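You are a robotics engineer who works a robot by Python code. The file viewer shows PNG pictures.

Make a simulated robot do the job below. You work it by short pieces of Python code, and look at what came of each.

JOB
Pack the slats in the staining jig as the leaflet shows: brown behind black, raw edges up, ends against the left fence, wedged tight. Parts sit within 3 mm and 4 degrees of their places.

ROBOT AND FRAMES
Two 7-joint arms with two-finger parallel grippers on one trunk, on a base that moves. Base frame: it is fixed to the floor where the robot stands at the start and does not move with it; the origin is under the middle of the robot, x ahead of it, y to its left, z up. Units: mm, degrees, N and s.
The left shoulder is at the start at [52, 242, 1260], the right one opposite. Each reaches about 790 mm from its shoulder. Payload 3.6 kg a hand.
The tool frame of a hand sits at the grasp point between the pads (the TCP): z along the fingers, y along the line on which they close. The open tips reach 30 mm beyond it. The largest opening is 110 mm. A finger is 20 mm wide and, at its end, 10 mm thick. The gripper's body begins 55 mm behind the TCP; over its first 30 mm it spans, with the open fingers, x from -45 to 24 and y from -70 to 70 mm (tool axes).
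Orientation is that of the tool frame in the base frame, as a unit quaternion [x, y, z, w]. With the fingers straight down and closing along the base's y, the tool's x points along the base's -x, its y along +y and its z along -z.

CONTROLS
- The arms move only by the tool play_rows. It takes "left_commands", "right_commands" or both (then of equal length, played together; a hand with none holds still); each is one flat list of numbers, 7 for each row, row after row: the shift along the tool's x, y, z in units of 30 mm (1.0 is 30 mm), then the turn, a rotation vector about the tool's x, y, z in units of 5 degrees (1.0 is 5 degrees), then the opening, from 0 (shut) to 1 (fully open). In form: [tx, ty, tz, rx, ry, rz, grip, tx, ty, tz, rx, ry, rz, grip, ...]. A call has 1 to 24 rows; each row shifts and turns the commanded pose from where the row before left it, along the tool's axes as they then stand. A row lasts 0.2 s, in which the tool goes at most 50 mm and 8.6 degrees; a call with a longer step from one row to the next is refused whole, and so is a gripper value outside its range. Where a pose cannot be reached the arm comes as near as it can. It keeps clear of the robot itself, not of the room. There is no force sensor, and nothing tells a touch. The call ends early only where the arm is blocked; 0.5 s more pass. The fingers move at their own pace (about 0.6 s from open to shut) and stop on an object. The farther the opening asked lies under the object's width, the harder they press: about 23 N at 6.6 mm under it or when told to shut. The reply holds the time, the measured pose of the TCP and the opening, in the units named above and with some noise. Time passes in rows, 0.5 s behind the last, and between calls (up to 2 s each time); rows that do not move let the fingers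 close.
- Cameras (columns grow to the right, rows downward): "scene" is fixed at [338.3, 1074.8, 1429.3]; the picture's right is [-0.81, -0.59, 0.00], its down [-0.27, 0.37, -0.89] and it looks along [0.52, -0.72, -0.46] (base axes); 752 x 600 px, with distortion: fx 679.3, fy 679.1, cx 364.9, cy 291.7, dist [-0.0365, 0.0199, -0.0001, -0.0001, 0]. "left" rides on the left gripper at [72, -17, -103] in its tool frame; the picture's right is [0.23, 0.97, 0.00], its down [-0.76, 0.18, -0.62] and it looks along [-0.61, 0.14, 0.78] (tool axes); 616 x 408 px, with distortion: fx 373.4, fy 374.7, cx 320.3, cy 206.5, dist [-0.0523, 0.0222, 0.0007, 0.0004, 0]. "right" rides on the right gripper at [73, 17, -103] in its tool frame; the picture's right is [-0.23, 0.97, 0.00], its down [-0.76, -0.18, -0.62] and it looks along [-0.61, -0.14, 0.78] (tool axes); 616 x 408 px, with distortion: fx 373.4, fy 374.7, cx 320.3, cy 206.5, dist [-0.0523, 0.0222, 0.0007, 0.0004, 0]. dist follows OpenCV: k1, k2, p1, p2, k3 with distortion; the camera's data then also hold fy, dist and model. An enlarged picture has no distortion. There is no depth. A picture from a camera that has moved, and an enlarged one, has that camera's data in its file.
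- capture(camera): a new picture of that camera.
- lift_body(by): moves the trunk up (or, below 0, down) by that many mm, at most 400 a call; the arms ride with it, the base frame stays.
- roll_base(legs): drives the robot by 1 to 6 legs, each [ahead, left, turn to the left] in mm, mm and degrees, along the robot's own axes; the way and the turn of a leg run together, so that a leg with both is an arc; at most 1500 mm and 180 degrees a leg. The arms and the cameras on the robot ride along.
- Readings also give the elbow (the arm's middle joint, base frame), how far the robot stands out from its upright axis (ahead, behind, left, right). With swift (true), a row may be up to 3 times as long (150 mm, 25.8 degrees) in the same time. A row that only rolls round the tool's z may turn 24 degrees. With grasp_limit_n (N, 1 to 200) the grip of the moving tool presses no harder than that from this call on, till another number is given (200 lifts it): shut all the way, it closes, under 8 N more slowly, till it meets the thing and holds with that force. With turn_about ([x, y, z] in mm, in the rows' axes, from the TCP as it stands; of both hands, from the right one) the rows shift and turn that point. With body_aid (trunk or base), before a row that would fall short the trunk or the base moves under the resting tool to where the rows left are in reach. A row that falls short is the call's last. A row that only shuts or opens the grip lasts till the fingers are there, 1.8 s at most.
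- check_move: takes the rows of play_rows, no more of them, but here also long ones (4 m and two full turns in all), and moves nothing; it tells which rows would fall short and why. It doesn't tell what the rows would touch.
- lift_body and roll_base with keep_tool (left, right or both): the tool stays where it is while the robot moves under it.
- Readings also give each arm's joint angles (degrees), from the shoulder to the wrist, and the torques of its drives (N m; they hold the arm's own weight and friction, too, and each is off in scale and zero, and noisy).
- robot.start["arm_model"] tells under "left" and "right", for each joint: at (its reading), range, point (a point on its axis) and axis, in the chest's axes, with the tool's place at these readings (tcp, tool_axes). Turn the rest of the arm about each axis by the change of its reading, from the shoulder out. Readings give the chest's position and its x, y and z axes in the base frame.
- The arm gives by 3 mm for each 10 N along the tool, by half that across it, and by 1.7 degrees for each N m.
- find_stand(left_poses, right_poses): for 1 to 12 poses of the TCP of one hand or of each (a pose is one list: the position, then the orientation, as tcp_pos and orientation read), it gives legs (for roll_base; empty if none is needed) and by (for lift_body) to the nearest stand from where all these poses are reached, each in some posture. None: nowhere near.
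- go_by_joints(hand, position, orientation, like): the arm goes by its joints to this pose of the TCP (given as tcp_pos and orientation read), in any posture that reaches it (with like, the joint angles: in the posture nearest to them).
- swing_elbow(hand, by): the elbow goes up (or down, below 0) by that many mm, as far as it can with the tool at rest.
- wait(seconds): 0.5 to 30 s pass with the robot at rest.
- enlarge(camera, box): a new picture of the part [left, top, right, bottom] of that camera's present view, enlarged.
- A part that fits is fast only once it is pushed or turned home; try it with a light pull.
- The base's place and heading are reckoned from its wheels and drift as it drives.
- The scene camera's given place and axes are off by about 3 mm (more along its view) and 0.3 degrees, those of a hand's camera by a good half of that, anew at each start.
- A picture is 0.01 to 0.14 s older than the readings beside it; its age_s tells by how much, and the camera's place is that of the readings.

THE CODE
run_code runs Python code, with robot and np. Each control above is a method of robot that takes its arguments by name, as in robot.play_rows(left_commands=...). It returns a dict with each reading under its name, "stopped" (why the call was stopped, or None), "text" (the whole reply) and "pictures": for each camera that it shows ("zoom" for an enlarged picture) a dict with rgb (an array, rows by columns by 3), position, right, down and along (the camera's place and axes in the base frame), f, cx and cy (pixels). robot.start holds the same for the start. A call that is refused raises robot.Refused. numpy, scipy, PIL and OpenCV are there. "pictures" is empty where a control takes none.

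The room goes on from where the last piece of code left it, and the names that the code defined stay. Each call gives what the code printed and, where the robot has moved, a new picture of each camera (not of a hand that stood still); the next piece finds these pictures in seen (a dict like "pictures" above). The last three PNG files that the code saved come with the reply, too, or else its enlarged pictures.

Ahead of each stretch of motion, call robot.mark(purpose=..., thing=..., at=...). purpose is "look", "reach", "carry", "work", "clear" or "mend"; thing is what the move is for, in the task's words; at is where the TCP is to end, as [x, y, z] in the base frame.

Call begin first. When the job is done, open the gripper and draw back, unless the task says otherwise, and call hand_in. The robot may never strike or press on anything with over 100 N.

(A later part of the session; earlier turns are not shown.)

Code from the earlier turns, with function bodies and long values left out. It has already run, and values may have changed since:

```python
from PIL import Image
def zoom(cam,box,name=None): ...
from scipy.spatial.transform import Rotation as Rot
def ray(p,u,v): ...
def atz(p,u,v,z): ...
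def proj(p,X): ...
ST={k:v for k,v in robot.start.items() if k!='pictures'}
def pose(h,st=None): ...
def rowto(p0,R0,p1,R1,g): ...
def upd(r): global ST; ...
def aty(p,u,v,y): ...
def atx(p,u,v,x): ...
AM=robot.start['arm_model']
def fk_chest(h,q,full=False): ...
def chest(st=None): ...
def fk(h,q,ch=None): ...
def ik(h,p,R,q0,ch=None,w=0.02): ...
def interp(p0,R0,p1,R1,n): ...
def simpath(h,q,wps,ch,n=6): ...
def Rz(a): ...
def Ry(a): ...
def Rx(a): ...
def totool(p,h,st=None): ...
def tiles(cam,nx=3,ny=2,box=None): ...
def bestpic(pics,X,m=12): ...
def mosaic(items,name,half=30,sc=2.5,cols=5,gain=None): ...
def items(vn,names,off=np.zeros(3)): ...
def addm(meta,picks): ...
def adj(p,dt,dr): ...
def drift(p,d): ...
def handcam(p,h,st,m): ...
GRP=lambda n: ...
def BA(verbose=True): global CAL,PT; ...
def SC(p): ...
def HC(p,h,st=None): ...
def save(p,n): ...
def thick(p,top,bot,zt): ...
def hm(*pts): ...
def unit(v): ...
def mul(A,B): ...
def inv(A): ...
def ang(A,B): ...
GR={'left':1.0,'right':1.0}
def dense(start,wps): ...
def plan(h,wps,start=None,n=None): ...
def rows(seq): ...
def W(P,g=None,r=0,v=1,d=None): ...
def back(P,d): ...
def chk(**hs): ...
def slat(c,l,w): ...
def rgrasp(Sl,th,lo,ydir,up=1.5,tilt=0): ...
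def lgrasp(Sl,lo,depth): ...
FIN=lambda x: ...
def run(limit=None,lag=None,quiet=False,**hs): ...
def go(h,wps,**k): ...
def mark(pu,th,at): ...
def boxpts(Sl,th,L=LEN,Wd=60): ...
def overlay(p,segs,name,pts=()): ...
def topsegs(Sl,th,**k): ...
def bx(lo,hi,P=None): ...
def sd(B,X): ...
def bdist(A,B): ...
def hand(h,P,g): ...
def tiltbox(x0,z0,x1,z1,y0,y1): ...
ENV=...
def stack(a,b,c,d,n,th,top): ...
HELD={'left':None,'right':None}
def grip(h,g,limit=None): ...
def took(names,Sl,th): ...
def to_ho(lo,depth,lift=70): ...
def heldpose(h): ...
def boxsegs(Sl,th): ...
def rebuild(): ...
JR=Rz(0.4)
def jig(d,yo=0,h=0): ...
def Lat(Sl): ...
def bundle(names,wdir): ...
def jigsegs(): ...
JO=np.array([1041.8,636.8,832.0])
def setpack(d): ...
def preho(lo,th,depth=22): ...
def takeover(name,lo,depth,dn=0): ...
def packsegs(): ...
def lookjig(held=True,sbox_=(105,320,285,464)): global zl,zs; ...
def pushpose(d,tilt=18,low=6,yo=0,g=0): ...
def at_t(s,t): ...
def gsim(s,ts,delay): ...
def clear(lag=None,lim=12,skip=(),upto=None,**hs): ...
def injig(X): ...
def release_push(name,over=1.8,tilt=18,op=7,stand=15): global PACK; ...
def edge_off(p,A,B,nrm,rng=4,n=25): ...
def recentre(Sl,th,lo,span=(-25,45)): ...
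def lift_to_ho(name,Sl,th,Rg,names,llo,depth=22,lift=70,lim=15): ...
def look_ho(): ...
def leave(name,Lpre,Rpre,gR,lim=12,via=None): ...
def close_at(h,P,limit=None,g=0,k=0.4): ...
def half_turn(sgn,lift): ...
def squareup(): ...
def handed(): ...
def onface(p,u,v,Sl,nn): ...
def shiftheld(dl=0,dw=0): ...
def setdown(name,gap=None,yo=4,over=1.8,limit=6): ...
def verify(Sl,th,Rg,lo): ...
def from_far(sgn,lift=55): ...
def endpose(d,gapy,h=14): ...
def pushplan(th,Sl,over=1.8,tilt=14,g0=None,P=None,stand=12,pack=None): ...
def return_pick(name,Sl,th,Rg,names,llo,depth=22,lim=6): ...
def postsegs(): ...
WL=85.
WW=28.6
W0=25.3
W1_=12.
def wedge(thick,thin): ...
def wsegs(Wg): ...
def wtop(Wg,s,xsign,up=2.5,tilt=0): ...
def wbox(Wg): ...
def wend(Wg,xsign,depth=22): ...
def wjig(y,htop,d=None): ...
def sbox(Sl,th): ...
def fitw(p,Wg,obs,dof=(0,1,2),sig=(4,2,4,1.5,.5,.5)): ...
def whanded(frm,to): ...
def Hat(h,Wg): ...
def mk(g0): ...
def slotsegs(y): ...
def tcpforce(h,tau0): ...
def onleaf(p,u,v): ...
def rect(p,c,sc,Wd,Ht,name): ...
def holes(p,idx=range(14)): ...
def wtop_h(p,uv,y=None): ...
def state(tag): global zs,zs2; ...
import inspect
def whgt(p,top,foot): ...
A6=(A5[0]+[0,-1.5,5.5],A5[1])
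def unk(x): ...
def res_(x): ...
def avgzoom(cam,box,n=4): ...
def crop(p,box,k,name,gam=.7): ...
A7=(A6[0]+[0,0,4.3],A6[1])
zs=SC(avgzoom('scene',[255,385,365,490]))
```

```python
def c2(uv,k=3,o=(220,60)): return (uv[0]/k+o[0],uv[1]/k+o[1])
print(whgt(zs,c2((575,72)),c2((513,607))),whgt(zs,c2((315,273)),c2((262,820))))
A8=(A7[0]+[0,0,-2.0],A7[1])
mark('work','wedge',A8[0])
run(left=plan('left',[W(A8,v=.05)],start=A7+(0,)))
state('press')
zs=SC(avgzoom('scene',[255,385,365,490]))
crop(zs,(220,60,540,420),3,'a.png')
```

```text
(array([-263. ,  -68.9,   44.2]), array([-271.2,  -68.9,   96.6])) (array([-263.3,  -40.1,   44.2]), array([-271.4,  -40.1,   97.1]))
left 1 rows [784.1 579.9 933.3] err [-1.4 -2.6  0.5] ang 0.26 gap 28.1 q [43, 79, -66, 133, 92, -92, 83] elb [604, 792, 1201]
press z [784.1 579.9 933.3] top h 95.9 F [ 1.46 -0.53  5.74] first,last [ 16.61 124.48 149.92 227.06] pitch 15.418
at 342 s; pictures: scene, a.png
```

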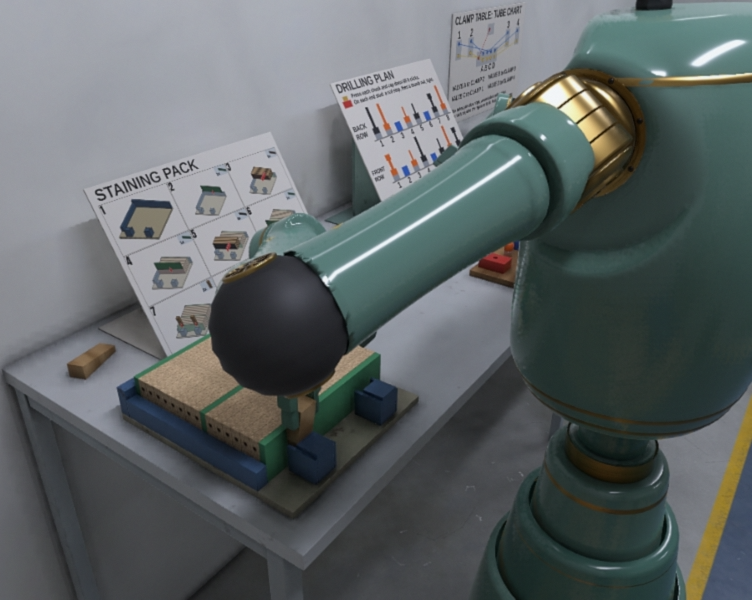

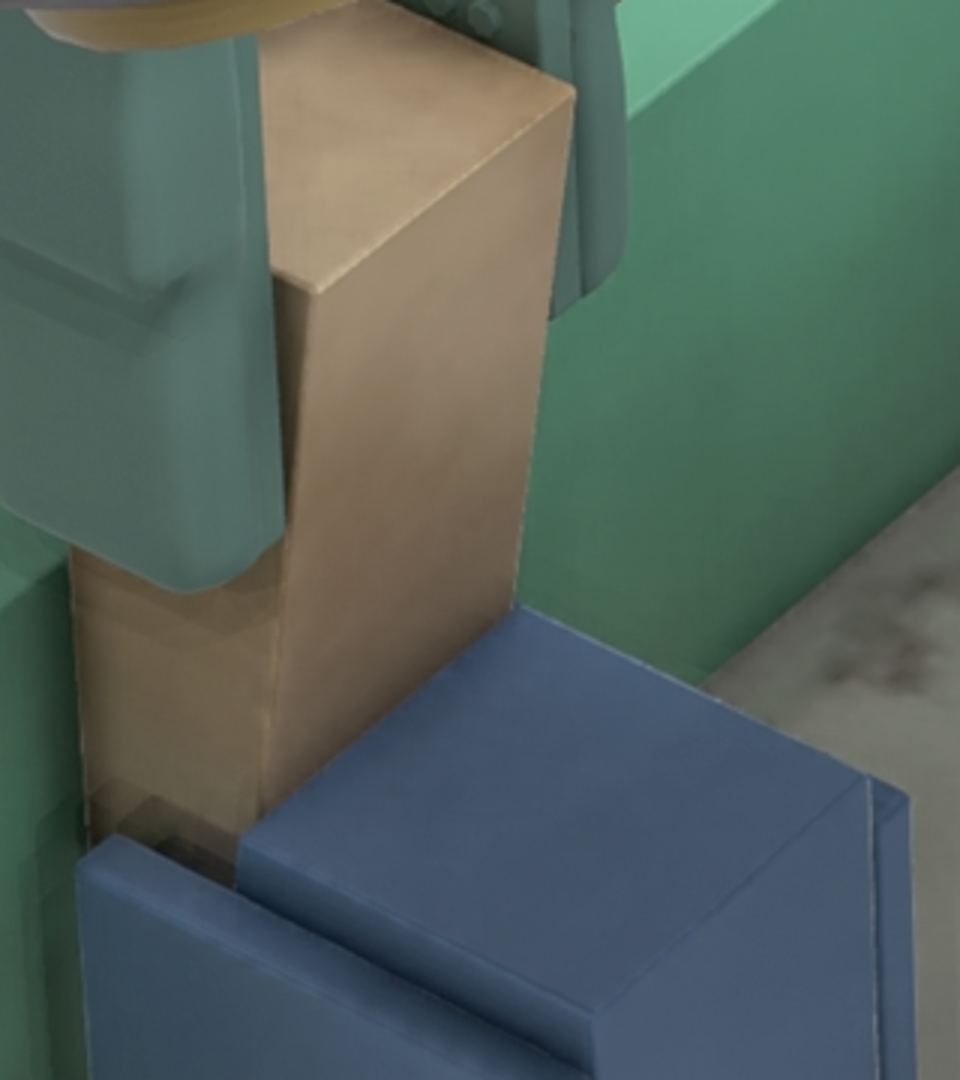

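```python
print(whgt(zs,c2((575,91)),c2((513,607))),whgt(zs,c2((316,292)),c2((262,820))))
for k,v in ENV.items(): print(k,[np.round(x).astype(int).tolist() if np.ndim(x)<2 else np.round(x[:,0],2).tolist() for x in v])
print({k:v for k,v in ST.items() if 'left_' not in k and 'right_' not in k})
print(AM['left']['range'])
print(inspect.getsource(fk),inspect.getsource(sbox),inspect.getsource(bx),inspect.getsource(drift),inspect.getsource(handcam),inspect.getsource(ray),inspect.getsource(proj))
zw=SC(avgzoom('scene',[40,310,170,414]));Image.fromarray(zw['rgb']).save('a.png')
```

```text
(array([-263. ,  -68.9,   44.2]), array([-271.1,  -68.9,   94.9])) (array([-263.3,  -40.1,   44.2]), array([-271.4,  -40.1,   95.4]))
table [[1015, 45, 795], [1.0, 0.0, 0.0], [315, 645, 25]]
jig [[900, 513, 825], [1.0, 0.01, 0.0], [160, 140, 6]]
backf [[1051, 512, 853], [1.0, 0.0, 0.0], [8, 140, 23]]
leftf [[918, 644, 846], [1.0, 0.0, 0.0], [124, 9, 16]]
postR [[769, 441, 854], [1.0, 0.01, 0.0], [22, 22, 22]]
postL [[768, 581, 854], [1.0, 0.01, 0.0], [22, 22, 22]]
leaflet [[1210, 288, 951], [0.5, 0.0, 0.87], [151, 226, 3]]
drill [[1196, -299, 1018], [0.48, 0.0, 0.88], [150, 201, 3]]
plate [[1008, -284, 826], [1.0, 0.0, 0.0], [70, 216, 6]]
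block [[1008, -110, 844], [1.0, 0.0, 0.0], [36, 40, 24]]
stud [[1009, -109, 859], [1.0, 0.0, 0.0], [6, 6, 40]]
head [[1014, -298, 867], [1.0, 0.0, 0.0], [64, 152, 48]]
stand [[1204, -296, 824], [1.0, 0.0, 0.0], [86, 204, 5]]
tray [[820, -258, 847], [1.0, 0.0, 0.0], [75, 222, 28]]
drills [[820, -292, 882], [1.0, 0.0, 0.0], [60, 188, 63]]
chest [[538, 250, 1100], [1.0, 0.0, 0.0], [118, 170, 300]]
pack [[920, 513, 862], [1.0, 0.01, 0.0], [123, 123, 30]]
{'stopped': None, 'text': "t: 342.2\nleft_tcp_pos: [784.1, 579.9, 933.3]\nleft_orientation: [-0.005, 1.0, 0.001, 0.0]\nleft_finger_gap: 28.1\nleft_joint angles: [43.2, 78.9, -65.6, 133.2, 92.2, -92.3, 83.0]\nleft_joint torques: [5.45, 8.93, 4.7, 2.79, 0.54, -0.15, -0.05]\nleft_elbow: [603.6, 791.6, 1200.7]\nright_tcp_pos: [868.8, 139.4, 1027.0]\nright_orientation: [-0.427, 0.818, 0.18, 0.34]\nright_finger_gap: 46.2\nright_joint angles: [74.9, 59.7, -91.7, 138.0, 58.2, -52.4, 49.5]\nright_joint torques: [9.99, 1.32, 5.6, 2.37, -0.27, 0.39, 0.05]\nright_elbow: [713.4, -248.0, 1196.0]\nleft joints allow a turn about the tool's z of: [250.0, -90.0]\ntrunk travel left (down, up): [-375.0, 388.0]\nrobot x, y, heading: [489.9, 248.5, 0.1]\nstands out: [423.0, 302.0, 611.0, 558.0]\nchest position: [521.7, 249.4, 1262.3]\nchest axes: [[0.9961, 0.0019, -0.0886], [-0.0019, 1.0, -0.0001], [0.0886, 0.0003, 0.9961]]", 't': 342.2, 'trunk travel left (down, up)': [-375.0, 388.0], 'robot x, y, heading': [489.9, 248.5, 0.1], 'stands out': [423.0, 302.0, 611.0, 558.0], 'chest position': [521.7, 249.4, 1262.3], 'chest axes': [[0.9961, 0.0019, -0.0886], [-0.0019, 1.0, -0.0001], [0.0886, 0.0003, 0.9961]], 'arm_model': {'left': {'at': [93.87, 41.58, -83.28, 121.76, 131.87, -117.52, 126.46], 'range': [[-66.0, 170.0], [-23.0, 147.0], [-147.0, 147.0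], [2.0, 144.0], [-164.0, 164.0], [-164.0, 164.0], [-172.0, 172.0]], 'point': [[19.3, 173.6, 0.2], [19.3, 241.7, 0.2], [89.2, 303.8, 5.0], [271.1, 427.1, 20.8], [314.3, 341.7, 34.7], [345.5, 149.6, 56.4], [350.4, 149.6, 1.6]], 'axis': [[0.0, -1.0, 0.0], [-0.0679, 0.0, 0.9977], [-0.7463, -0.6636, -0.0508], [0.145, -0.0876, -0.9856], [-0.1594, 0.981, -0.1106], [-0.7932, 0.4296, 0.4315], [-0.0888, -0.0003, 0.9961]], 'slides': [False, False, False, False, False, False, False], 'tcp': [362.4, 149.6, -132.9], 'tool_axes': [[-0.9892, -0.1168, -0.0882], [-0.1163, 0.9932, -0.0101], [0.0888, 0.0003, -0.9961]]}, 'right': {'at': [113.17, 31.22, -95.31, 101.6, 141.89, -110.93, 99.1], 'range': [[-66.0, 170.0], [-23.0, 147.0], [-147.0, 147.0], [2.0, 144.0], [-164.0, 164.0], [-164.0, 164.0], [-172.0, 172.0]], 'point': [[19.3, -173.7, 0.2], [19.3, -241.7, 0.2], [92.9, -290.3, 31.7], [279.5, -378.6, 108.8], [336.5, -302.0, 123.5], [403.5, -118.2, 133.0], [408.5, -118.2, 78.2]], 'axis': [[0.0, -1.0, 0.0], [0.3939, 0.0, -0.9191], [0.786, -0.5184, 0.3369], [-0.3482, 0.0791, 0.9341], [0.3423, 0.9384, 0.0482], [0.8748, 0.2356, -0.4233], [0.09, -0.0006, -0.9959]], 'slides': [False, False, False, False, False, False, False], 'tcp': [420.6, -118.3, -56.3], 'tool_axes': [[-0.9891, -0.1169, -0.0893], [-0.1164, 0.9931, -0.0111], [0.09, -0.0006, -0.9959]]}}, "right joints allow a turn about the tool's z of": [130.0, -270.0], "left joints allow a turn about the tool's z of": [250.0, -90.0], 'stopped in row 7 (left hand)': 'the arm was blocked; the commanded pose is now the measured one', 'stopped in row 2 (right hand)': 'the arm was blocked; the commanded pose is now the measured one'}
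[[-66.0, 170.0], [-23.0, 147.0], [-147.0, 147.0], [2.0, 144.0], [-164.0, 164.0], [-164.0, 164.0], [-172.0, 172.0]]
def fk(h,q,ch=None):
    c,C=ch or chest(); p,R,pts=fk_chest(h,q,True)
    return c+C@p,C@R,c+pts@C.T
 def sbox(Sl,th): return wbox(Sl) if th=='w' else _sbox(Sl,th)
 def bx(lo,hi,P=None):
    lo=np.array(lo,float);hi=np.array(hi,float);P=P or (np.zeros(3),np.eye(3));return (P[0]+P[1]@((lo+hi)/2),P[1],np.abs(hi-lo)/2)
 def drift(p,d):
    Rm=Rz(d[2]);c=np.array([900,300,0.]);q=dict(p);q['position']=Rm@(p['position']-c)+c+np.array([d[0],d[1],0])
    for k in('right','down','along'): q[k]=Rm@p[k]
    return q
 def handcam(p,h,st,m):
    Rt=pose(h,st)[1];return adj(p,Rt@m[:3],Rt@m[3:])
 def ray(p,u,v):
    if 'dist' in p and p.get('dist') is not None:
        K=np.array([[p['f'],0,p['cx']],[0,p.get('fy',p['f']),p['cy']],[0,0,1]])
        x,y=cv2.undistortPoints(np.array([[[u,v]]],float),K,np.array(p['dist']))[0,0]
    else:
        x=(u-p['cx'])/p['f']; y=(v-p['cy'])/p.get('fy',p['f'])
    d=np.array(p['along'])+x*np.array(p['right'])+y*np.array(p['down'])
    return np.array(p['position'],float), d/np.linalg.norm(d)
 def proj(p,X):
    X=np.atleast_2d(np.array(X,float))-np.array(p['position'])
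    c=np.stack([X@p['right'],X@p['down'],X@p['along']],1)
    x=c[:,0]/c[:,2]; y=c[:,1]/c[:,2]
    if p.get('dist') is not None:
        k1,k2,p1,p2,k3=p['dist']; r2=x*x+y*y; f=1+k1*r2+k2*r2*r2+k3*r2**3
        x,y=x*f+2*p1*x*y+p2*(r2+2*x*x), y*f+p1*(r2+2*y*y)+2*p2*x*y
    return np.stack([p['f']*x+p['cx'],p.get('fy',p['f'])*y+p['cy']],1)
at 342 s; pictures: a.png
```

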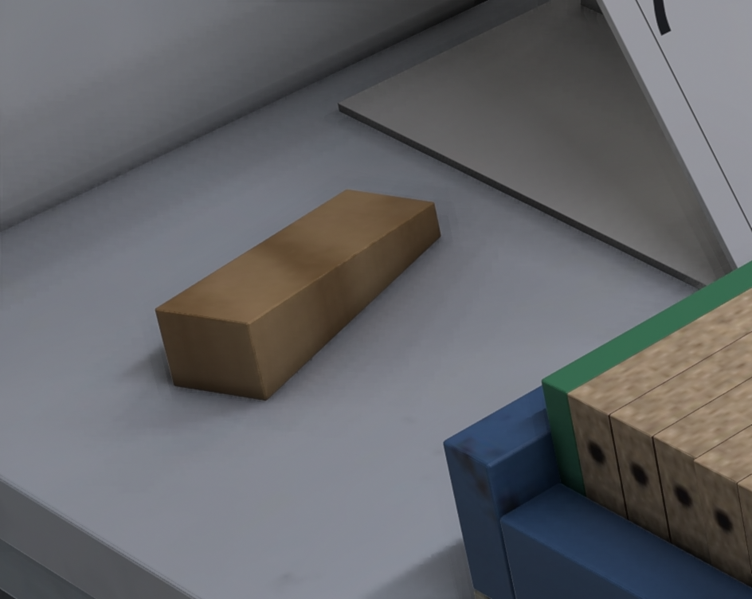

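```python
hw=WW/2
obs2=[((-hw,0,0),(268,399)),((hw,0,0),(175,385)),((-hw,0,W0),(250,323)),((hw,0,W0),(156,311)),((-hw,-WL,0),(441,236)),((-hw,-WL,W1_),(434,203)),((hw,-WL,W1_),(347,190))]
Wg2=wedge((1201,633.5),(1233,555.5))
Wg2=fitw(zw,Wg2,obs2,sig=(10,10,.1,.01,.01,10))
print(Wg2[0],Wg2[1][:,1]);overlay(zw,wsegs(Wg2),'a.png')
def q4(P): return [float(x) for x in P[0]]+[float(x) for x in Rot.from_matrix(P[1]).as_quat()]
for tilt in (10,20,30,40,50):
    Pk=wtop(Wg2,22,+1,tilt=tilt);rel=mul(inv(Pk),Wg2)
    Pi=mul(wjig(-192.6,96),inv(rel));Ph=mul(wjig(-192.6,165),inv(rel))
    print(tilt,'pick',Pk[0].round(),'ins',Pi[0].round(),Pi[1][:,2].round(2),Pi[1][:,0].round(2))
    for nm,ps in (('pick',[q4(Pk),q4((Pk[0]+[0,0,60],Pk[1]))]),('ins',[q4(Pi),q4(Ph)]),('both',[q4(Pk),q4(Pi),q4(Ph)])):
        try: print('  ',nm,robot.find_stand(left_poses=ps)['text'][:300].replace('\n',' | '))
        except Exception as e: print('  ',nm,e)
```

```text
fit [ 0.5 -1.1 -0.   0.   0.  -0.2] rms px 1.2659853919433146
[1201.9  632.7  819.1] [-0.4  0.9  0. ]
10 pick [1208.  617.  853.] ins [763. 442. 911.] [ 1.   0.  -0.2] [0.2 0.  1. ]
   pick legs: [[75.0, 75.0, 0.0], [0.0, 0.0, -30.0]] | by: -100.0
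   ins legs: [] | by: 0.0
   both legs: [[75.0, 0.0, 0.0], [0.0, 0.0, -30.0]] | by: 0.0
20 pick [1206.  622.  853.] ins [763. 442. 916.] [ 0.9  0.  -0.3] [0.3 0.  0.9]
   pick legs: [[75.0, 75.0, 0.0], [0.0, 0.0, -30.0]] | by: -100.0
   ins legs: [] | by: 100.0
   both legs: None | by: None
30 pick [1205.  626.  853.] ins [763. 442. 921.] [ 0.9  0.  -0.5] [0.5 0.  0.9]
   pick legs: [[75.0, 150.0, 0.0], [0.0, 0.0, -15.0]] | by: -100.0
   ins legs: [] | by: 100.0
   both legs: [[75.0, 0.0, 0.0], [0.0, 0.0, -60.0]] | by: -100.0
40 pick [1203.  630.  851.] ins [765. 442. 925.] [ 0.8  0.  -0.6] [0.6 0.  0.8]
   pick legs: [[75.0, 150.0, 0.0], [0.0, 0.0, -30.0]] | by: -100.0
   ins legs: [] | by: 100.0
   both legs: None | by: None
50 pick [1202.  634.  849.] ins [767. 442. 929.] [ 0.6  0.  -0.8] [0.8 0.  0.6]
   pick legs: [[75.0, 150.0, 0.0], [0.0, 0.0, -30.0]] | by: -100.0
   ins legs: [] | by: 100.0
   both legs: None | by: None
at 342 s; pictures: scene, a.png
```

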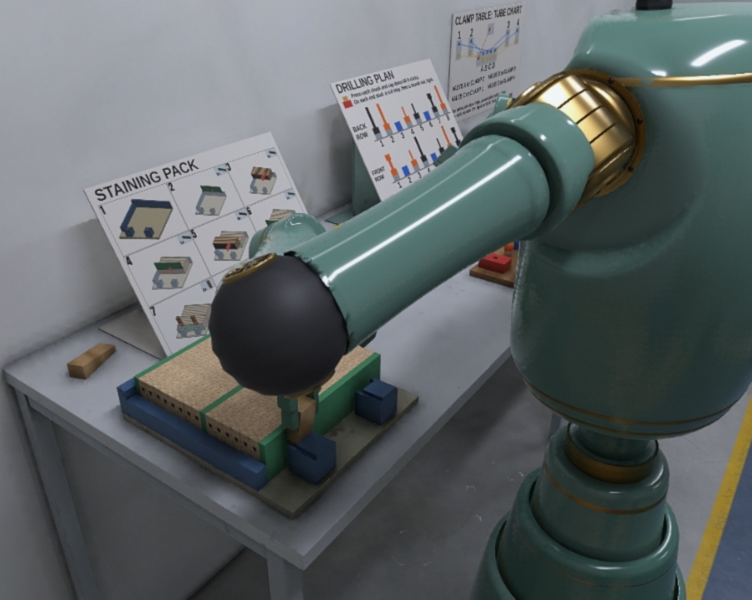

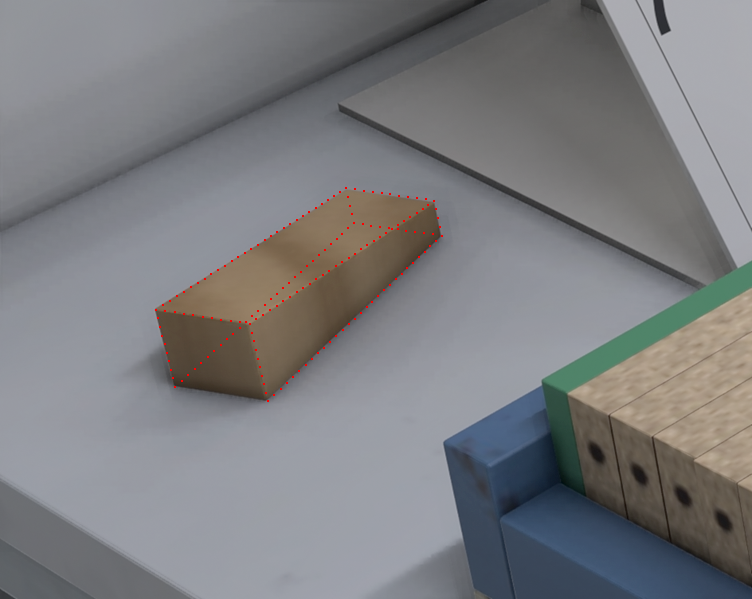

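```python
sc=SC(robot.capture(camera='scene')['pictures']['scene'])
def axisrad(p,uv,c=(490,248.5)):
    o,d=ray(p,*uv);t=((np.array(c)-o[:2])@d[:2])/(d[:2]@d[:2]);X=o+t*d;return round(float(np.linalg.norm(X[:2]-c))),round(float(X[2]))
for uv in [(513,300),(511,345),(520,378),(545,408),(568,424),(553,440),(545,470),(527,495),(518,505),(500,528),(484,570),(478,597),(752,385),(657,440),(668,480),(672,520),(678,560),(685,590)]: print(uv,axisrad(sc,uv))
c0,C0=chest();b0=np.array([489.9,248.5,0])
def chest_at(bx_,by_,th,dz=0):
    return (np.array([bx_,by_,0])+Rz(th)@(c0-b0+[max(0,-dz)*.29,0,dz]),Rz(th)@C0)
qL=np.array(ST['left_joint angles'])
for tilt in (10,20,30):
    Pk=wtop(Wg2,22,+1,tilt=tilt)
    for st_ in [(490,248,-45),(490,330,-45),(520,300,-45),(540,280,-40),(540,300,-45),(540,330,-35),(520,330,-55),(560,280,-35)]:
        ch=chest_at(*st_);best=None
        for q0 in ([80,40,-80,40,90,-60,60],[80,40,-80,40,-90,60,-100],[80,40,-80,40,0,-60,0]):
            q,e,er=ik('left',Pk[0],Pk[1],q0,ch)
            if best is None or e+er<best[1]+best[2]-.05: best=(q,e,er)
        print(tilt,st_,best[0].round(),'err %.1f %.1f'%best[1:],'leg',round(np.hypot(st_[0]-725,st_[1]-660)))
```

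```text
(513, 300) (161, 995)
(511, 345) (156, 924)
(520, 378) (139, 870)
(545, 408) (98, 821)
(568, 424) (63, 798)
(553, 440) (80, 765)
(545, 470) (84, 705)
(527, 495) (104, 649)
(518, 505) (116, 626)
(500, 528) (139, 571)
(484, 570) (156, 469)
(478, 597) (161, 400)
(752, 385) (147, 943)
(657, 440) (58, 810)
(668, 480) (85, 751)
(672, 520) (104, 685)
(678, 560) (127, 619)
(685, 590) (148, 572)
10 (490, 248, -45) [ 33.  67. -43.  11. 132. -80. -71.] err 1.4 0.5 leg 474
10 (490, 330, -45) [ 38.  79. -72.  46. 139. -61. -54.] err 0.0 0.0 leg 405
10 (520, 300, -45) [ 44.  86. -90.  55. 148. -53. -61.] err 0.0 0.0 leg 414
10 (540, 280, -40) [ 45.  84. -85.  57. 140. -54. -56.] err 0.0 0.0 leg 423
10 (540, 300, -45) [  54.   89. -102.   63.  147.  -47.  -60.] err 0.0 0.0 leg 405
10 (540, 330, -35) [ 50.  76. -77.  62. 122. -60. -39.] err 0.0 0.0 leg 378
10 (520, 330, -55) [  -9.   42.   61.   61.   78. -110.  -40.] err 0.0 0.0 leg 388
10 (560, 280, -35) [ 49.  81. -82.  63. 129. -56. -48.] err 0.0 0.0 leg 414
20 (490, 248, -45) [ 25.  67. -32.  11. 141. -80. -78.] err 5.0 1.7 leg 474
20 (490, 330, -45) [ 26.  79. -63.  44. 155. -59. -69.] err 0.0 0.0 leg 405
20 (520, 300, -45) [ -5.  84. -39.  52. 161. -54. -75.] err 0.1 0.0 leg 414
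20 (540, 280, -40) [ 36.  84. -80.  54. 161. -52. -75.] err 0.0 0.0 leg 423
20 (540, 300, -45) [  -5.   45.   50.   60.   88. -104.  -46.] err 0.0 0.0 leg 405
20 (540, 330, -35) [ 41.  78. -71.  61. 135. -53. -55.] err 0.0 0.0 leg 378
20 (520, 330, -55) [  39.   93. -111.   58. -158.  -46. -100.] err 0.0 0.0 leg 388
20 (560, 280, -35) [ 40.  82. -78.  60. 148. -51. -67.] err 0.0 0.0 leg 414
30 (490, 248, -45) [ 16.  67. -21.  11. 149. -82. -84.] err 10.5 3.7 leg 474
30 (490, 330, -45) [ -1.  66.   1.  38. 133. -74. -67.] err 0.0 0.0 leg 405
30 (520, 300, -45) [-13.  57.  30.  45. 116. -84. -62.] err 0.0 0.0 leg 414
30 (540, 280, -40) [ -9.  59.  22.  48. 118. -83. -62.] err 0.0 0.0 leg 423
30 (540, 300, -45) [  51.   88. -115.   54. -156.  -53. -104.] err 0.0 0.0 leg 405
30 (540, 330, -35) [ 25.  77. -55.  58. 150. -53. -71.] err 0.0 0.0 leg 378
30 (520, 330, -55) [ 148.  130. -130.   52.  116.  -84.  -61.] err 0.0 0.0 leg 388
30 (560, 280, -35) [ 13.  80. -49.  55. 161. -55. -81.] err 0.0 0.0 leg 414
at 342 s; pictures: none, as the robot has not moved
```

```python
def Bp(st): return (np.array([st[0],st[1],0.]),Rz(st[2]))
S0=(489.9,248.5,0.1)
def here(P,st): return mul(Bp(S0),mul(inv(Bp(st)),P))
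def chkposes(h,Ps):
    p,R=pose(h);rws=[]
    for P in Ps:
        rws+=[float(x) for x in rowto(p,R,P[0],P[1],0.5)];p,R=P
    return robot.check_move(**{h+'_commands':rws})['text']
for tilt in (20,25):
  Pk=wtop(Wg2,21,+1,tilt=tilt);rel=mul(inv(Pk),Wg2)
  Pi=mul(wjig(-192.6,96),inv(rel));Ph=mul(wjig(-192.6,160),inv(rel))
  for S1 in [(540,280,-40),(550,290,-35),(545,320,-35)]:
    for S2 in [(300,250,0),(340,200,0)]:
        up=(pose('left')[0]+[20,-20,110],pose('left')[1])
        pre=(Pk[0]-70*Pk[1][:,2],Pk[1]);lf=(Pk[0]+[-40,0,130],Pk[1])
        Ps=[up,here(pre,S1),here(Pk,S1),here(lf,S1),here(Ph,S2),here(Pi,S2)]
        print(tilt,S1,S2,chkposes('left',Ps)[:400])
q=simpath('left',qL,[(n,)+P for n,P in zip('up pre pick lift hover ins'.split(),Ps)],chest(),n=12)
```

```text
20 (540, 280, -40) (300, 250, 0) every row is in reach
20 (540, 280, -40) (340, 200, 0) every row is in reach
20 (550, 290, -35) (300, 250, 0) every row is in reach
20 (550, 290, -35) (340, 200, 0) every row is in reach
20 (545, 320, -35) (300, 250, 0) every row is in reach
20 (545, 320, -35) (340, 200, 0) every row is in reach
25 (540, 280, -40) (300, 250, 0) every row is in reach
25 (540, 280, -40) (340, 200, 0) every row is in reach
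25 (550, 290, -35) (300, 250, 0) every row is in reach
25 (550, 290, -35) (340, 200, 0) every row is in reach
25 (545, 320, -35) (300, 250, 0) every row is in reach
25 (545, 320, -35) (340, 200, 0) every row is in reach
up         [  61.   77.  -60.  137.  121. -115.   97.] err 0.0 elbow [ 628.  789. 1219.]
pre        [ 56.  91. -88.  69. 150. -54. -65.] err 0.0 elbow [ 559.  804. 1246.]
pick       [ 52.  80. -90.  60. 154. -48. -71.] err 0.0 elbow [ 599.  794. 1205.]
lift       [ 58. 102. -82.  88. 139. -56. -48.] err 0.0 elbow [ 514.  802. 1285.]
hover      [ 57.  63. -98. 136.   6. -90. -54.] err 0.0 elbow [ 670.  756. 1155.]
ins        [  52.   58. -101.  125.   -4.  -86.  -49.] err 0.0 elbow [ 674.  741. 1128.]
at 342 s; pictures: scene
```

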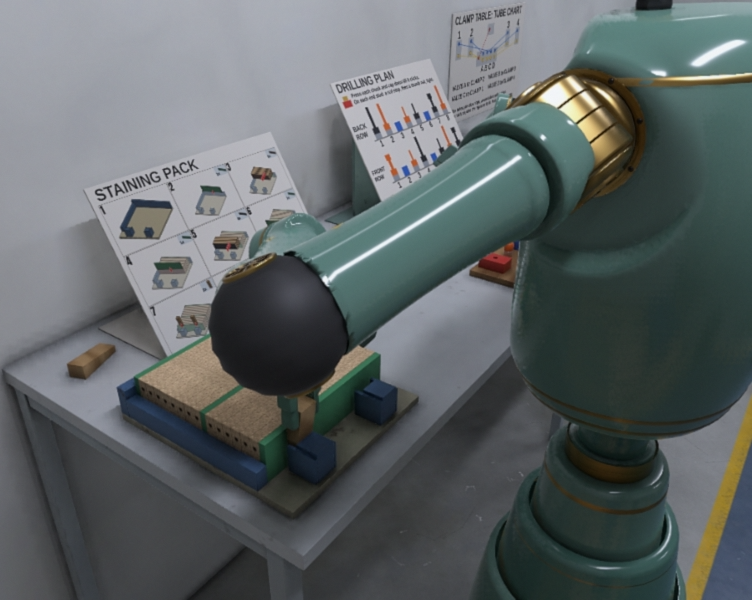

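```python
S1=(550,285,-37)
Pk=wtop(Wg2,21,+1,tilt=22)
stand_pre=here((Pk[0]-150*Pk[1][:,2],Pk[1]),S1);print(stand_pre[0])
WG1=heldpose('left');H1=HELD['left'];HELD['left']=None
ENV['wedge1']=wbox(WG1)
g2=50/110
sq_=plan('left',[W(A8,d=[0,0,55],g=g2,r=22,v=.6),W(stand_pre,g=g2)],start=A8+(g2,))
GR['left']=g2;clear(left=sq_,skip=())
sq_=[A8+(0,)]+sq_
print(len(sq_),robot.check_move(left_commands=rows(sq_))['text'])
GR['left']=0
```

```text
[760.3 942.8 992.2]
rows 11 near: {'l.tip-1/wedge1': (6.5, 2.5), 'l.fing-1/wedge1': (8.6, 0.0), 'l.tip+1/pack': (10.8, 0.0), 'l.tip-1/pack': (10.9, 0.0)}
13 every row is in reach
at 342 s; pictures: scene
```

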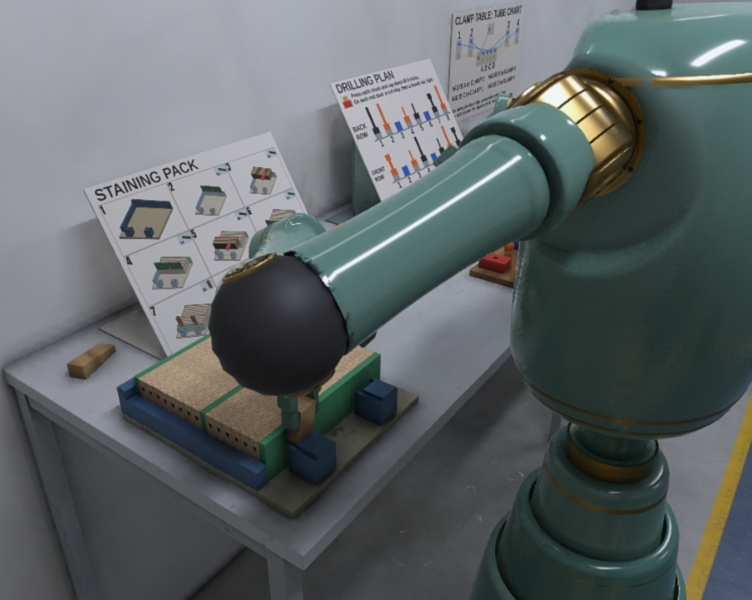

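```python
sq_=[A8+(0,)]+plan('left',[W(A8,d=[0,0,68],g=g2,r=22,v=.7),W(stand_pre,g=g2)],start=A8+(g2,))
mark('clear','wedge',stand_pre[0])
run(left=sq_)
zs=SC(avgzoom('scene',[255,385,365,490]));crop(zs,(220,60,540,420),3,'a.png')
zs2=SC(avgzoom('scene',[110,325,430,525]));Image.fromarray(zs2['rgb']).save('b.png')
print(holes(SC(avgzoom('scene',[110,345,310,505])))[0].round(2))
```

```text
left 12 rows [759.6 940.8 994.2] err [-0.7 -2.   2. ] ang 0.30 gap 50.1 q [66, 104, -90, 73, 148, -69, -58] elb [497, 800, 1284]
code119:9: RuntimeWarning: invalid value encountered in scalar divide
  w=np.clip(np.percentile(pt,70)*0.8-pt,0,None);yy,xx=np.mgrid[:2*r+1,:2*r+1];u=x0+(w*xx).sum()/w.sum();v=y0+(w*yy).sum()/w.sum()
[  nan   nan   nan   nan   nan   nan   nan 126.1 149.9 165.3 180.8 196.2 211.6 227.1]
at 345 s; pictures: scene, left, a.png, b.png
```

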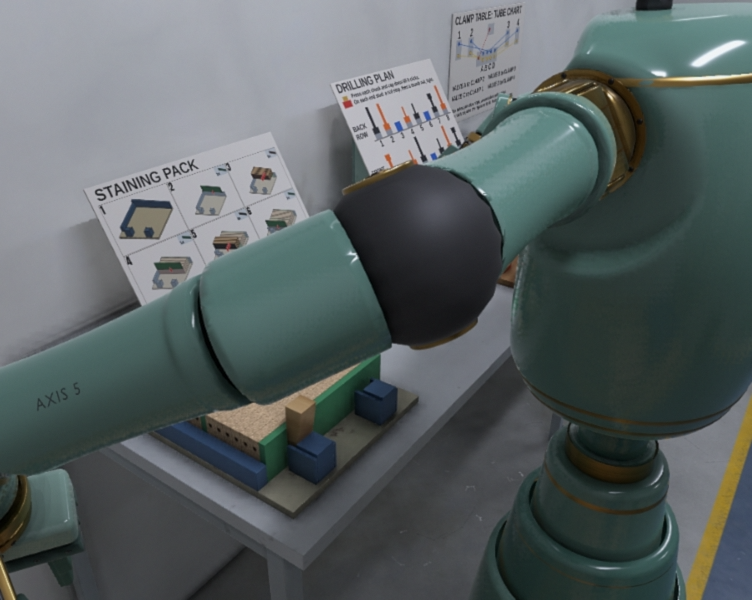

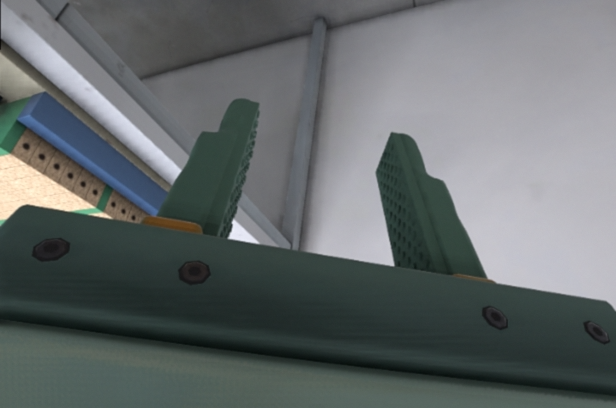

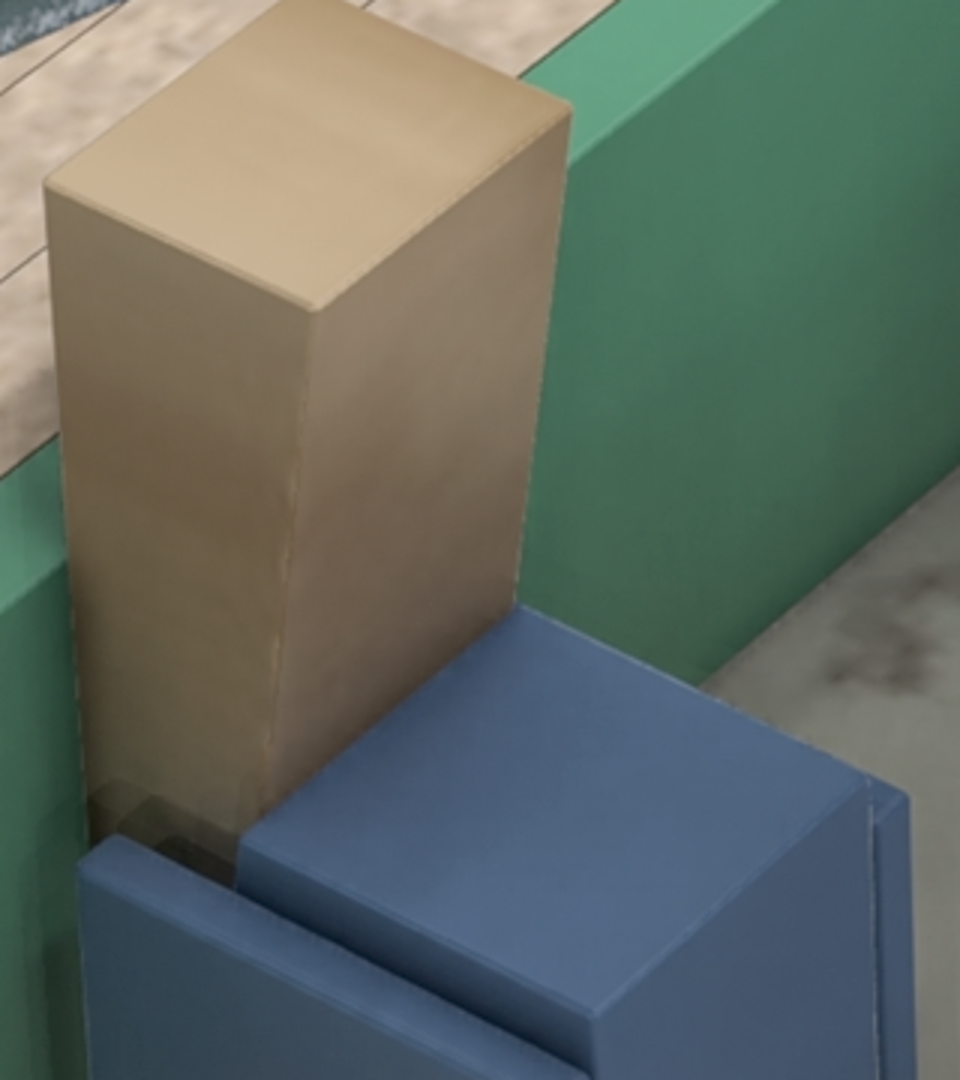

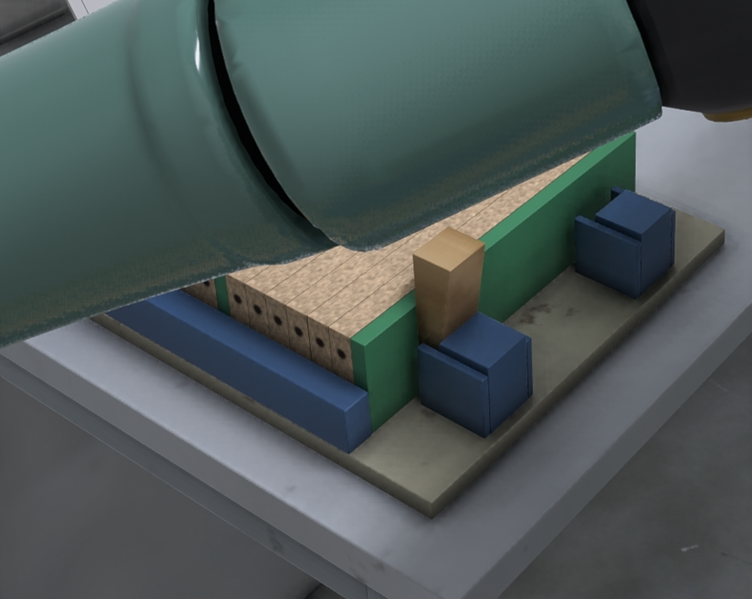

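```python
print(whgt(zs,c2((571,108)),c2((513,607))),whgt(zs,c2((314,311)),c2((262,820))))
crop(zs,(40,280,300,590),3,'a.png',.6);crop(zs,(380,280,560,590),3,'b.png',.6)
```

```text
(array([-263. ,  -68.9,   44.2]), array([-270.7,  -68.9,   93.2])) (array([-263.3,  -40.1,   44.2]), array([-271.1,  -40.1,   93.6]))
at 345 s; pictures: a.png, b.png
```

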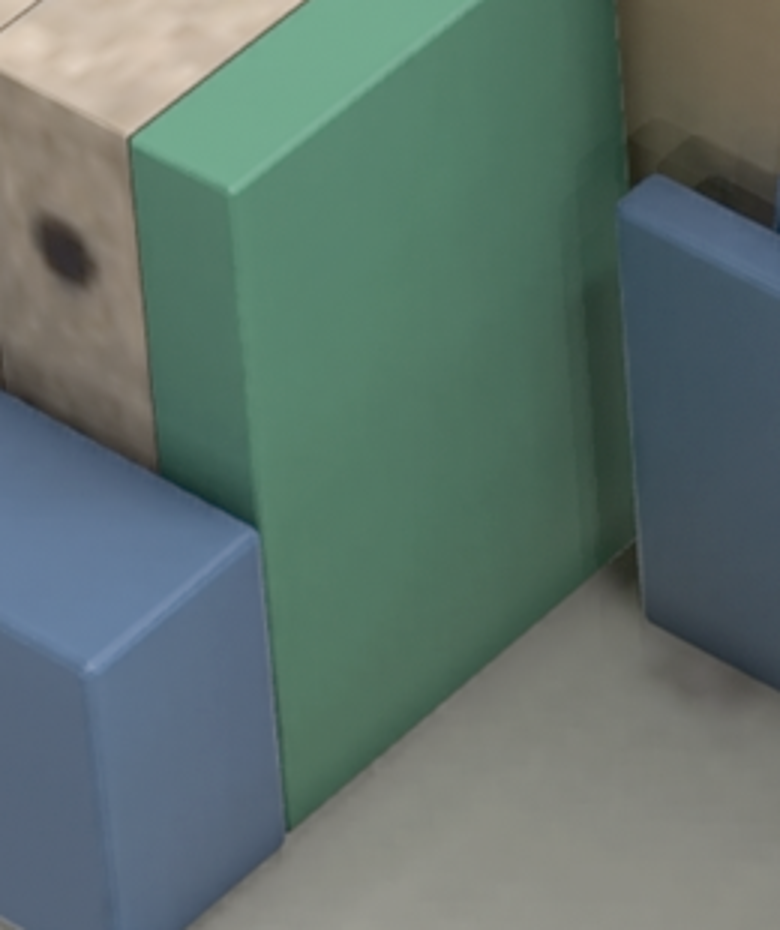

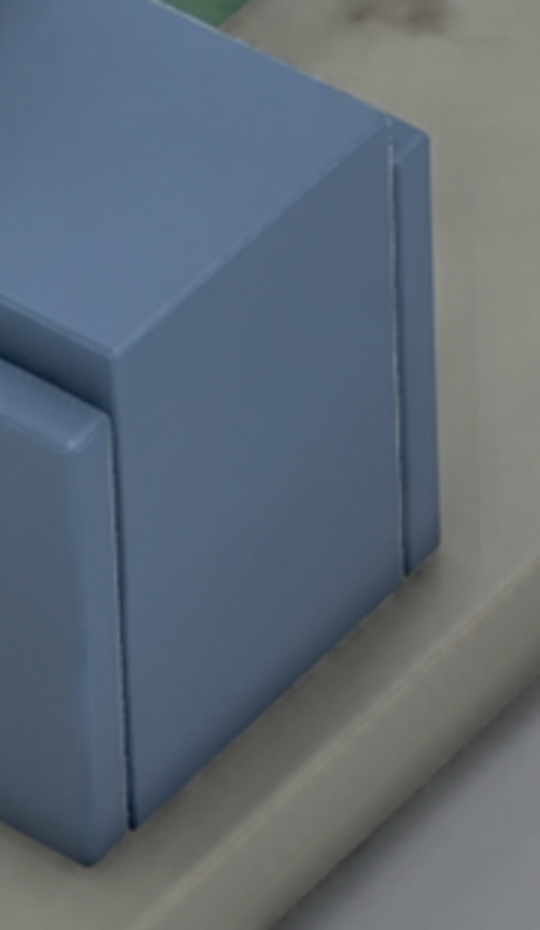

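```python
def vert(p,bot,top):
    a=injig(atz(p,*bot,JO[2]));return a.round(1),wtop_h(p,top,a[1]).round(1)
print('board',vert(zs,c2((287,834),o=(40,280)),c2((232,193),o=(40,280))))
print('post',vert(zs,c2((132,833),o=(380,280)),c2((114,358),o=(380,280))),vert(zs,c2((407,578),o=(380,280)),c2((388,119),o=(380,280))))
print('cheek',vert(zs,c2((92,868),o=(380,280)),c2((72,450),o=(380,280))))
def atd(p,uv,d):
    o,r_=ray(p,*uv);n=JR[:,0];s=((JO+JR@[-d,0,0]-o)@n)/(r_@n);return injig(o+s*r_)
dB=-vert(zs,c2((287,834),o=(40,280)),c2((232,193),o=(40,280)))[0][0]
print('wedge flat corner',atd(zs,c2((45,183)),dB).round(1),'board edge at wedge',atd(zs,c2((67,561)),dB).round(1))
```

```text
board (array([-245.3,   -0.9,    0. ]), array([-245.6,   -0.9,   59.7]))
post (array([-296.2,  -37.3,    0. ]), array([-296.4,  -37.3,   44.6])) (array([-296.1,  -69.8,    0. ]), array([-295.6,  -69.8,   43.4]))
cheek (array([-296. ,  -32.9,    0. ]), array([-296. ,  -32.9,   39.2]))
wedge flat corner [-245.3  -41.    92.6] board edge at wedge [-245.3  -40.6   58.9]
at 345 s; pictures: none, as the robot has not moved
```

```python
zA=SC(avgzoom('scene',[290,340,420,444],6));Image.fromarray((255*(zA['rgb']/255.)**.7).astype(np.uint8)).resize((1504,1198),Image.BICUBIC).save('a.png')
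zR=HC(avgzoom('right',[305,0,616,150],4),'right');Image.fromarray(zR['rgb']).resize((1232,822),Image.BICUBIC).save('b.png')
```

```text
at 345 s; pictures: a.png, b.png
```

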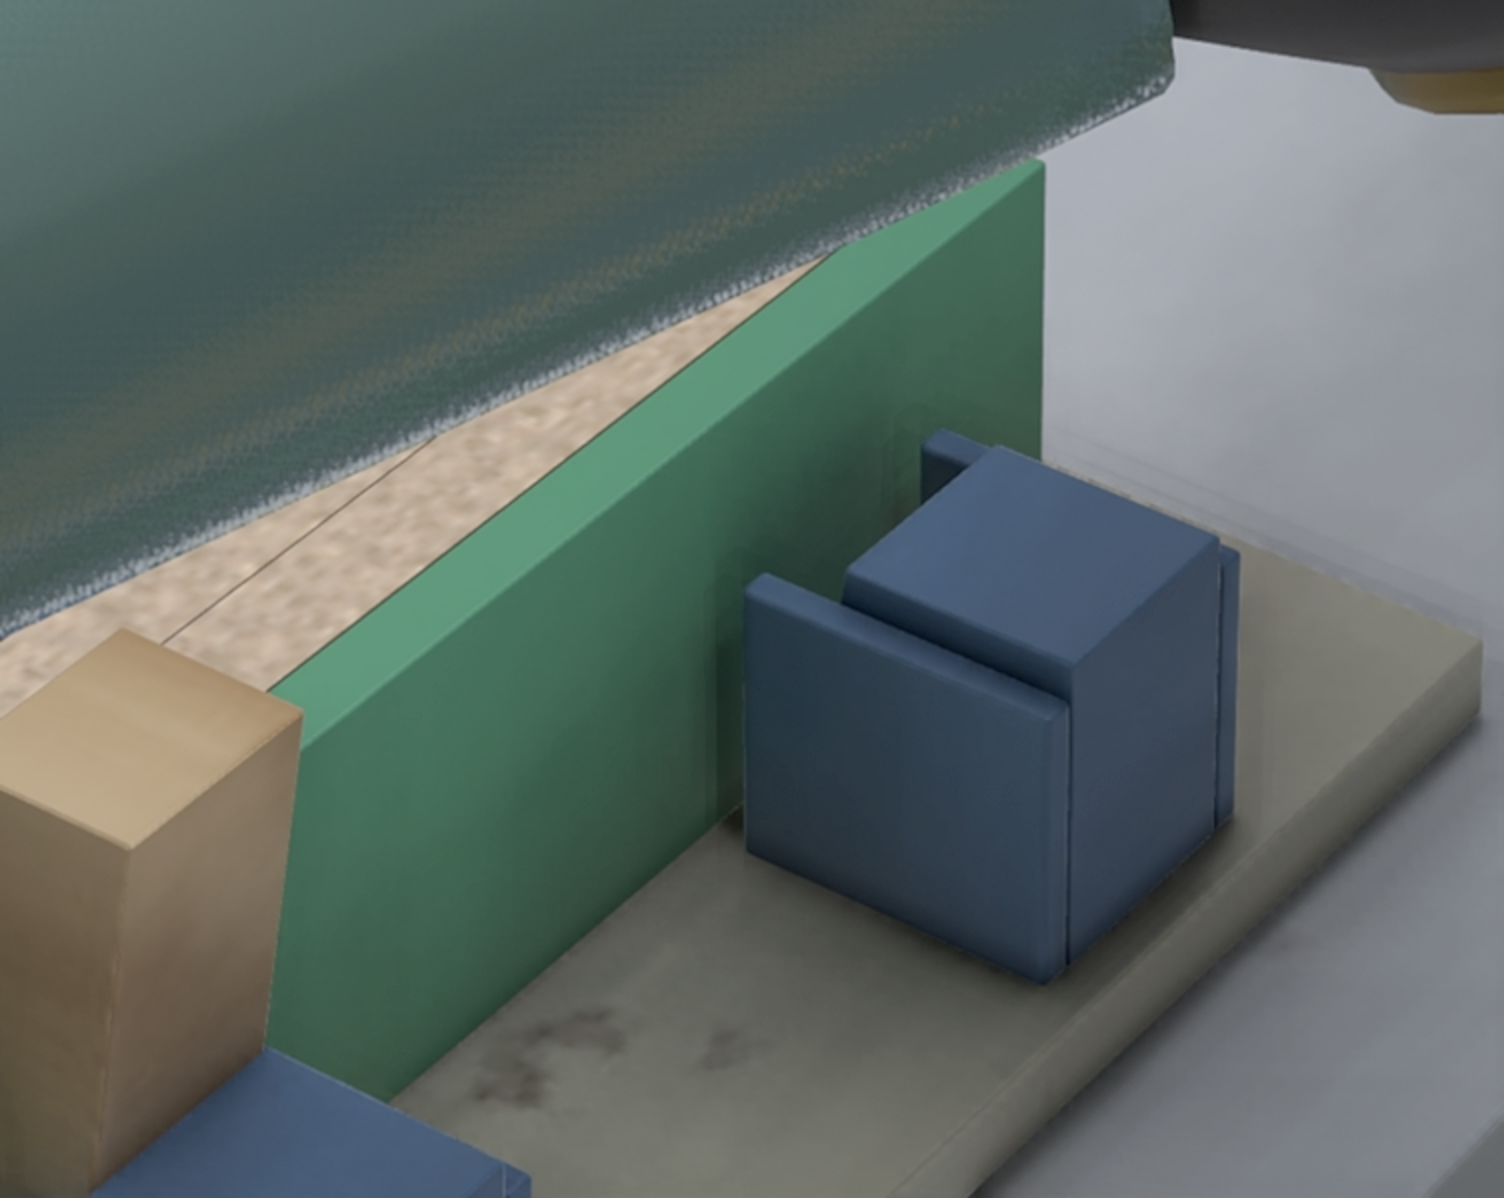

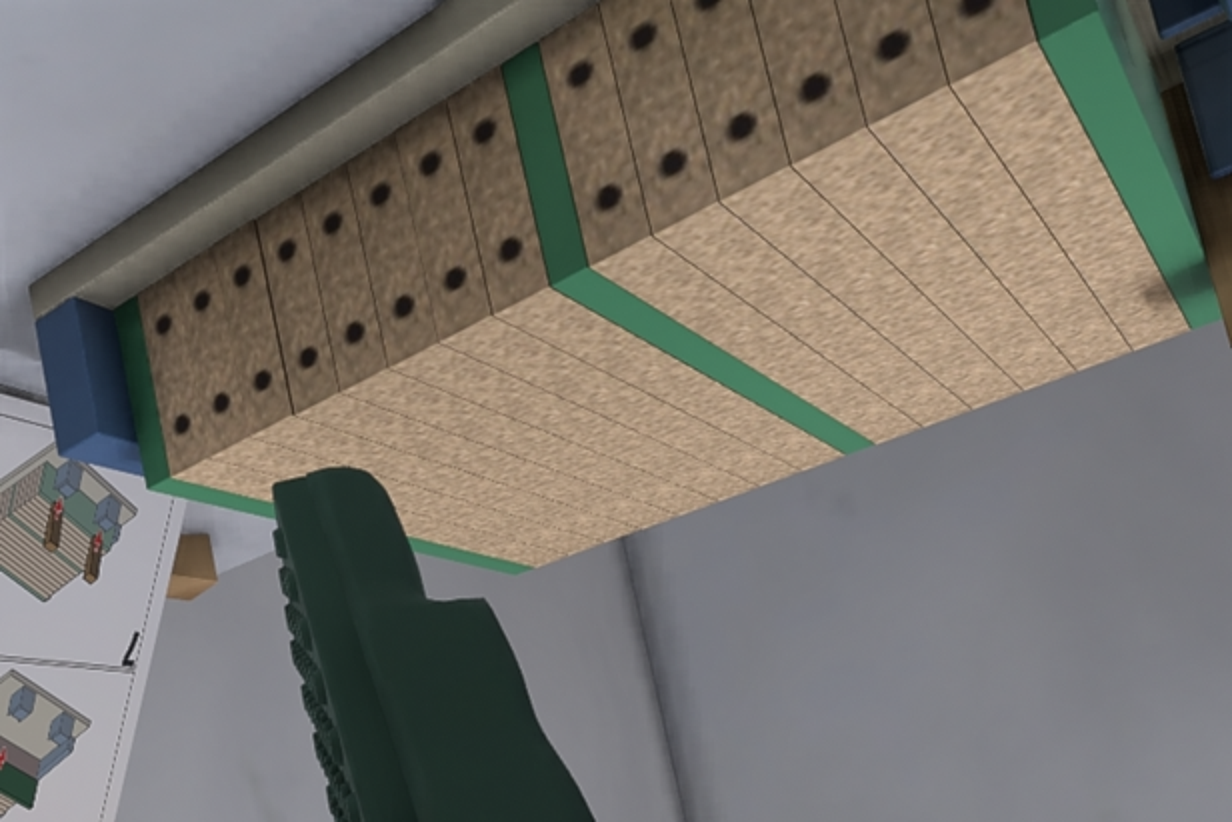

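```python
def edgefit(p,A,B,ch=None,n=40,w=5):
    "sub-pixel edge points near the image of the 3D segment A-B"
    from scipy.ndimage import map_coordinates,gaussian_filter
    img=p['rgb'].astype(float);g=gaussian_filter(img.mean(2) if ch is None else img@np.array(ch,float),.7)
    a,b=proj(p,A)[0],proj(p,B)[0];t=unit(b-a);nn=np.array([-t[1],t[0]]);ss=np.arange(-w,w+.01,.1);out=[]
    for s in np.linspace(0,1,n):
        c=a+(b-a)*s;pr=np.mean([map_coordinates(g,[(c[1]+k*t[1]+ss*nn[1]),(c[0]+k*t[0]+ss*nn[0])],order=3,mode='nearest') for k in(-2,-1,0,1,2)],0)
        d=np.abs(np.gradient(pr));out.append(c+nn*ss[np.argmax(d)])
    return np.array(out)
Jp=lambda d,y,h:JO+JR@np.array([-d,y,h])
def dline(p,d,y0,y1,h,**k):
    E=edgefit(p,Jp(d,y0,h),Jp(d,y1,h),**k);X=np.array([injig(atz(p,*e,JO[2]+h)) for e in E]);c=np.polyfit(X[:,1],-X[:,0],1)
    return np.round([np.polyval(c,y0),np.polyval(c,y1),np.std(-X[:,0]-np.polyval(c,X[:,1]))],2)
print('board top',dline(zA,245.5,-105,-240,59.5),'left',dline(zs,245.5,-4,-36,59.5))
print('board foot',dline(zA,245.3,-125,-178,0,ch=[1,-1,0]),'left',dline(zs,245.3,-4,-36,0,ch=[1,-1,0]))
print('post R',dline(zA,263.2,-181,-205,44.2,ch=[0,-1,1]),'post L',dline(zs,263.2,-43,-65,44.2,ch=[-1,0,1]))
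print('post R out',dline(zA,296,-181,-205,44.2),'post L out',dline(zs,296,-43,-65,44.2))
for uv in [(847,568),(996,446),(1073,668),(1219,539)]: print(injig(atz(zA,uv[0]/2,uv[1]/2,JO[2]+44.2)).round(1))
```

```text
board top [245.6 245.7   0. ] left [245.6 245.5   0. ]
board foot [245.4 245.4   0. ] left [245.2 245.2   0. ]
post R [263.2 263.3   0.1] post L [263.1 263.1   0. ]
post R out [295.9 295.6   0. ] post L out [296.1 296.1   0. ]
[-263.3 -178.    44.2]
[-263.5 -209.    44.2]
[-296.4 -177.4   44.2]
[-296.3 -208.7   44.2]
at 345 s; pictures: none, as the robot has not moved
```

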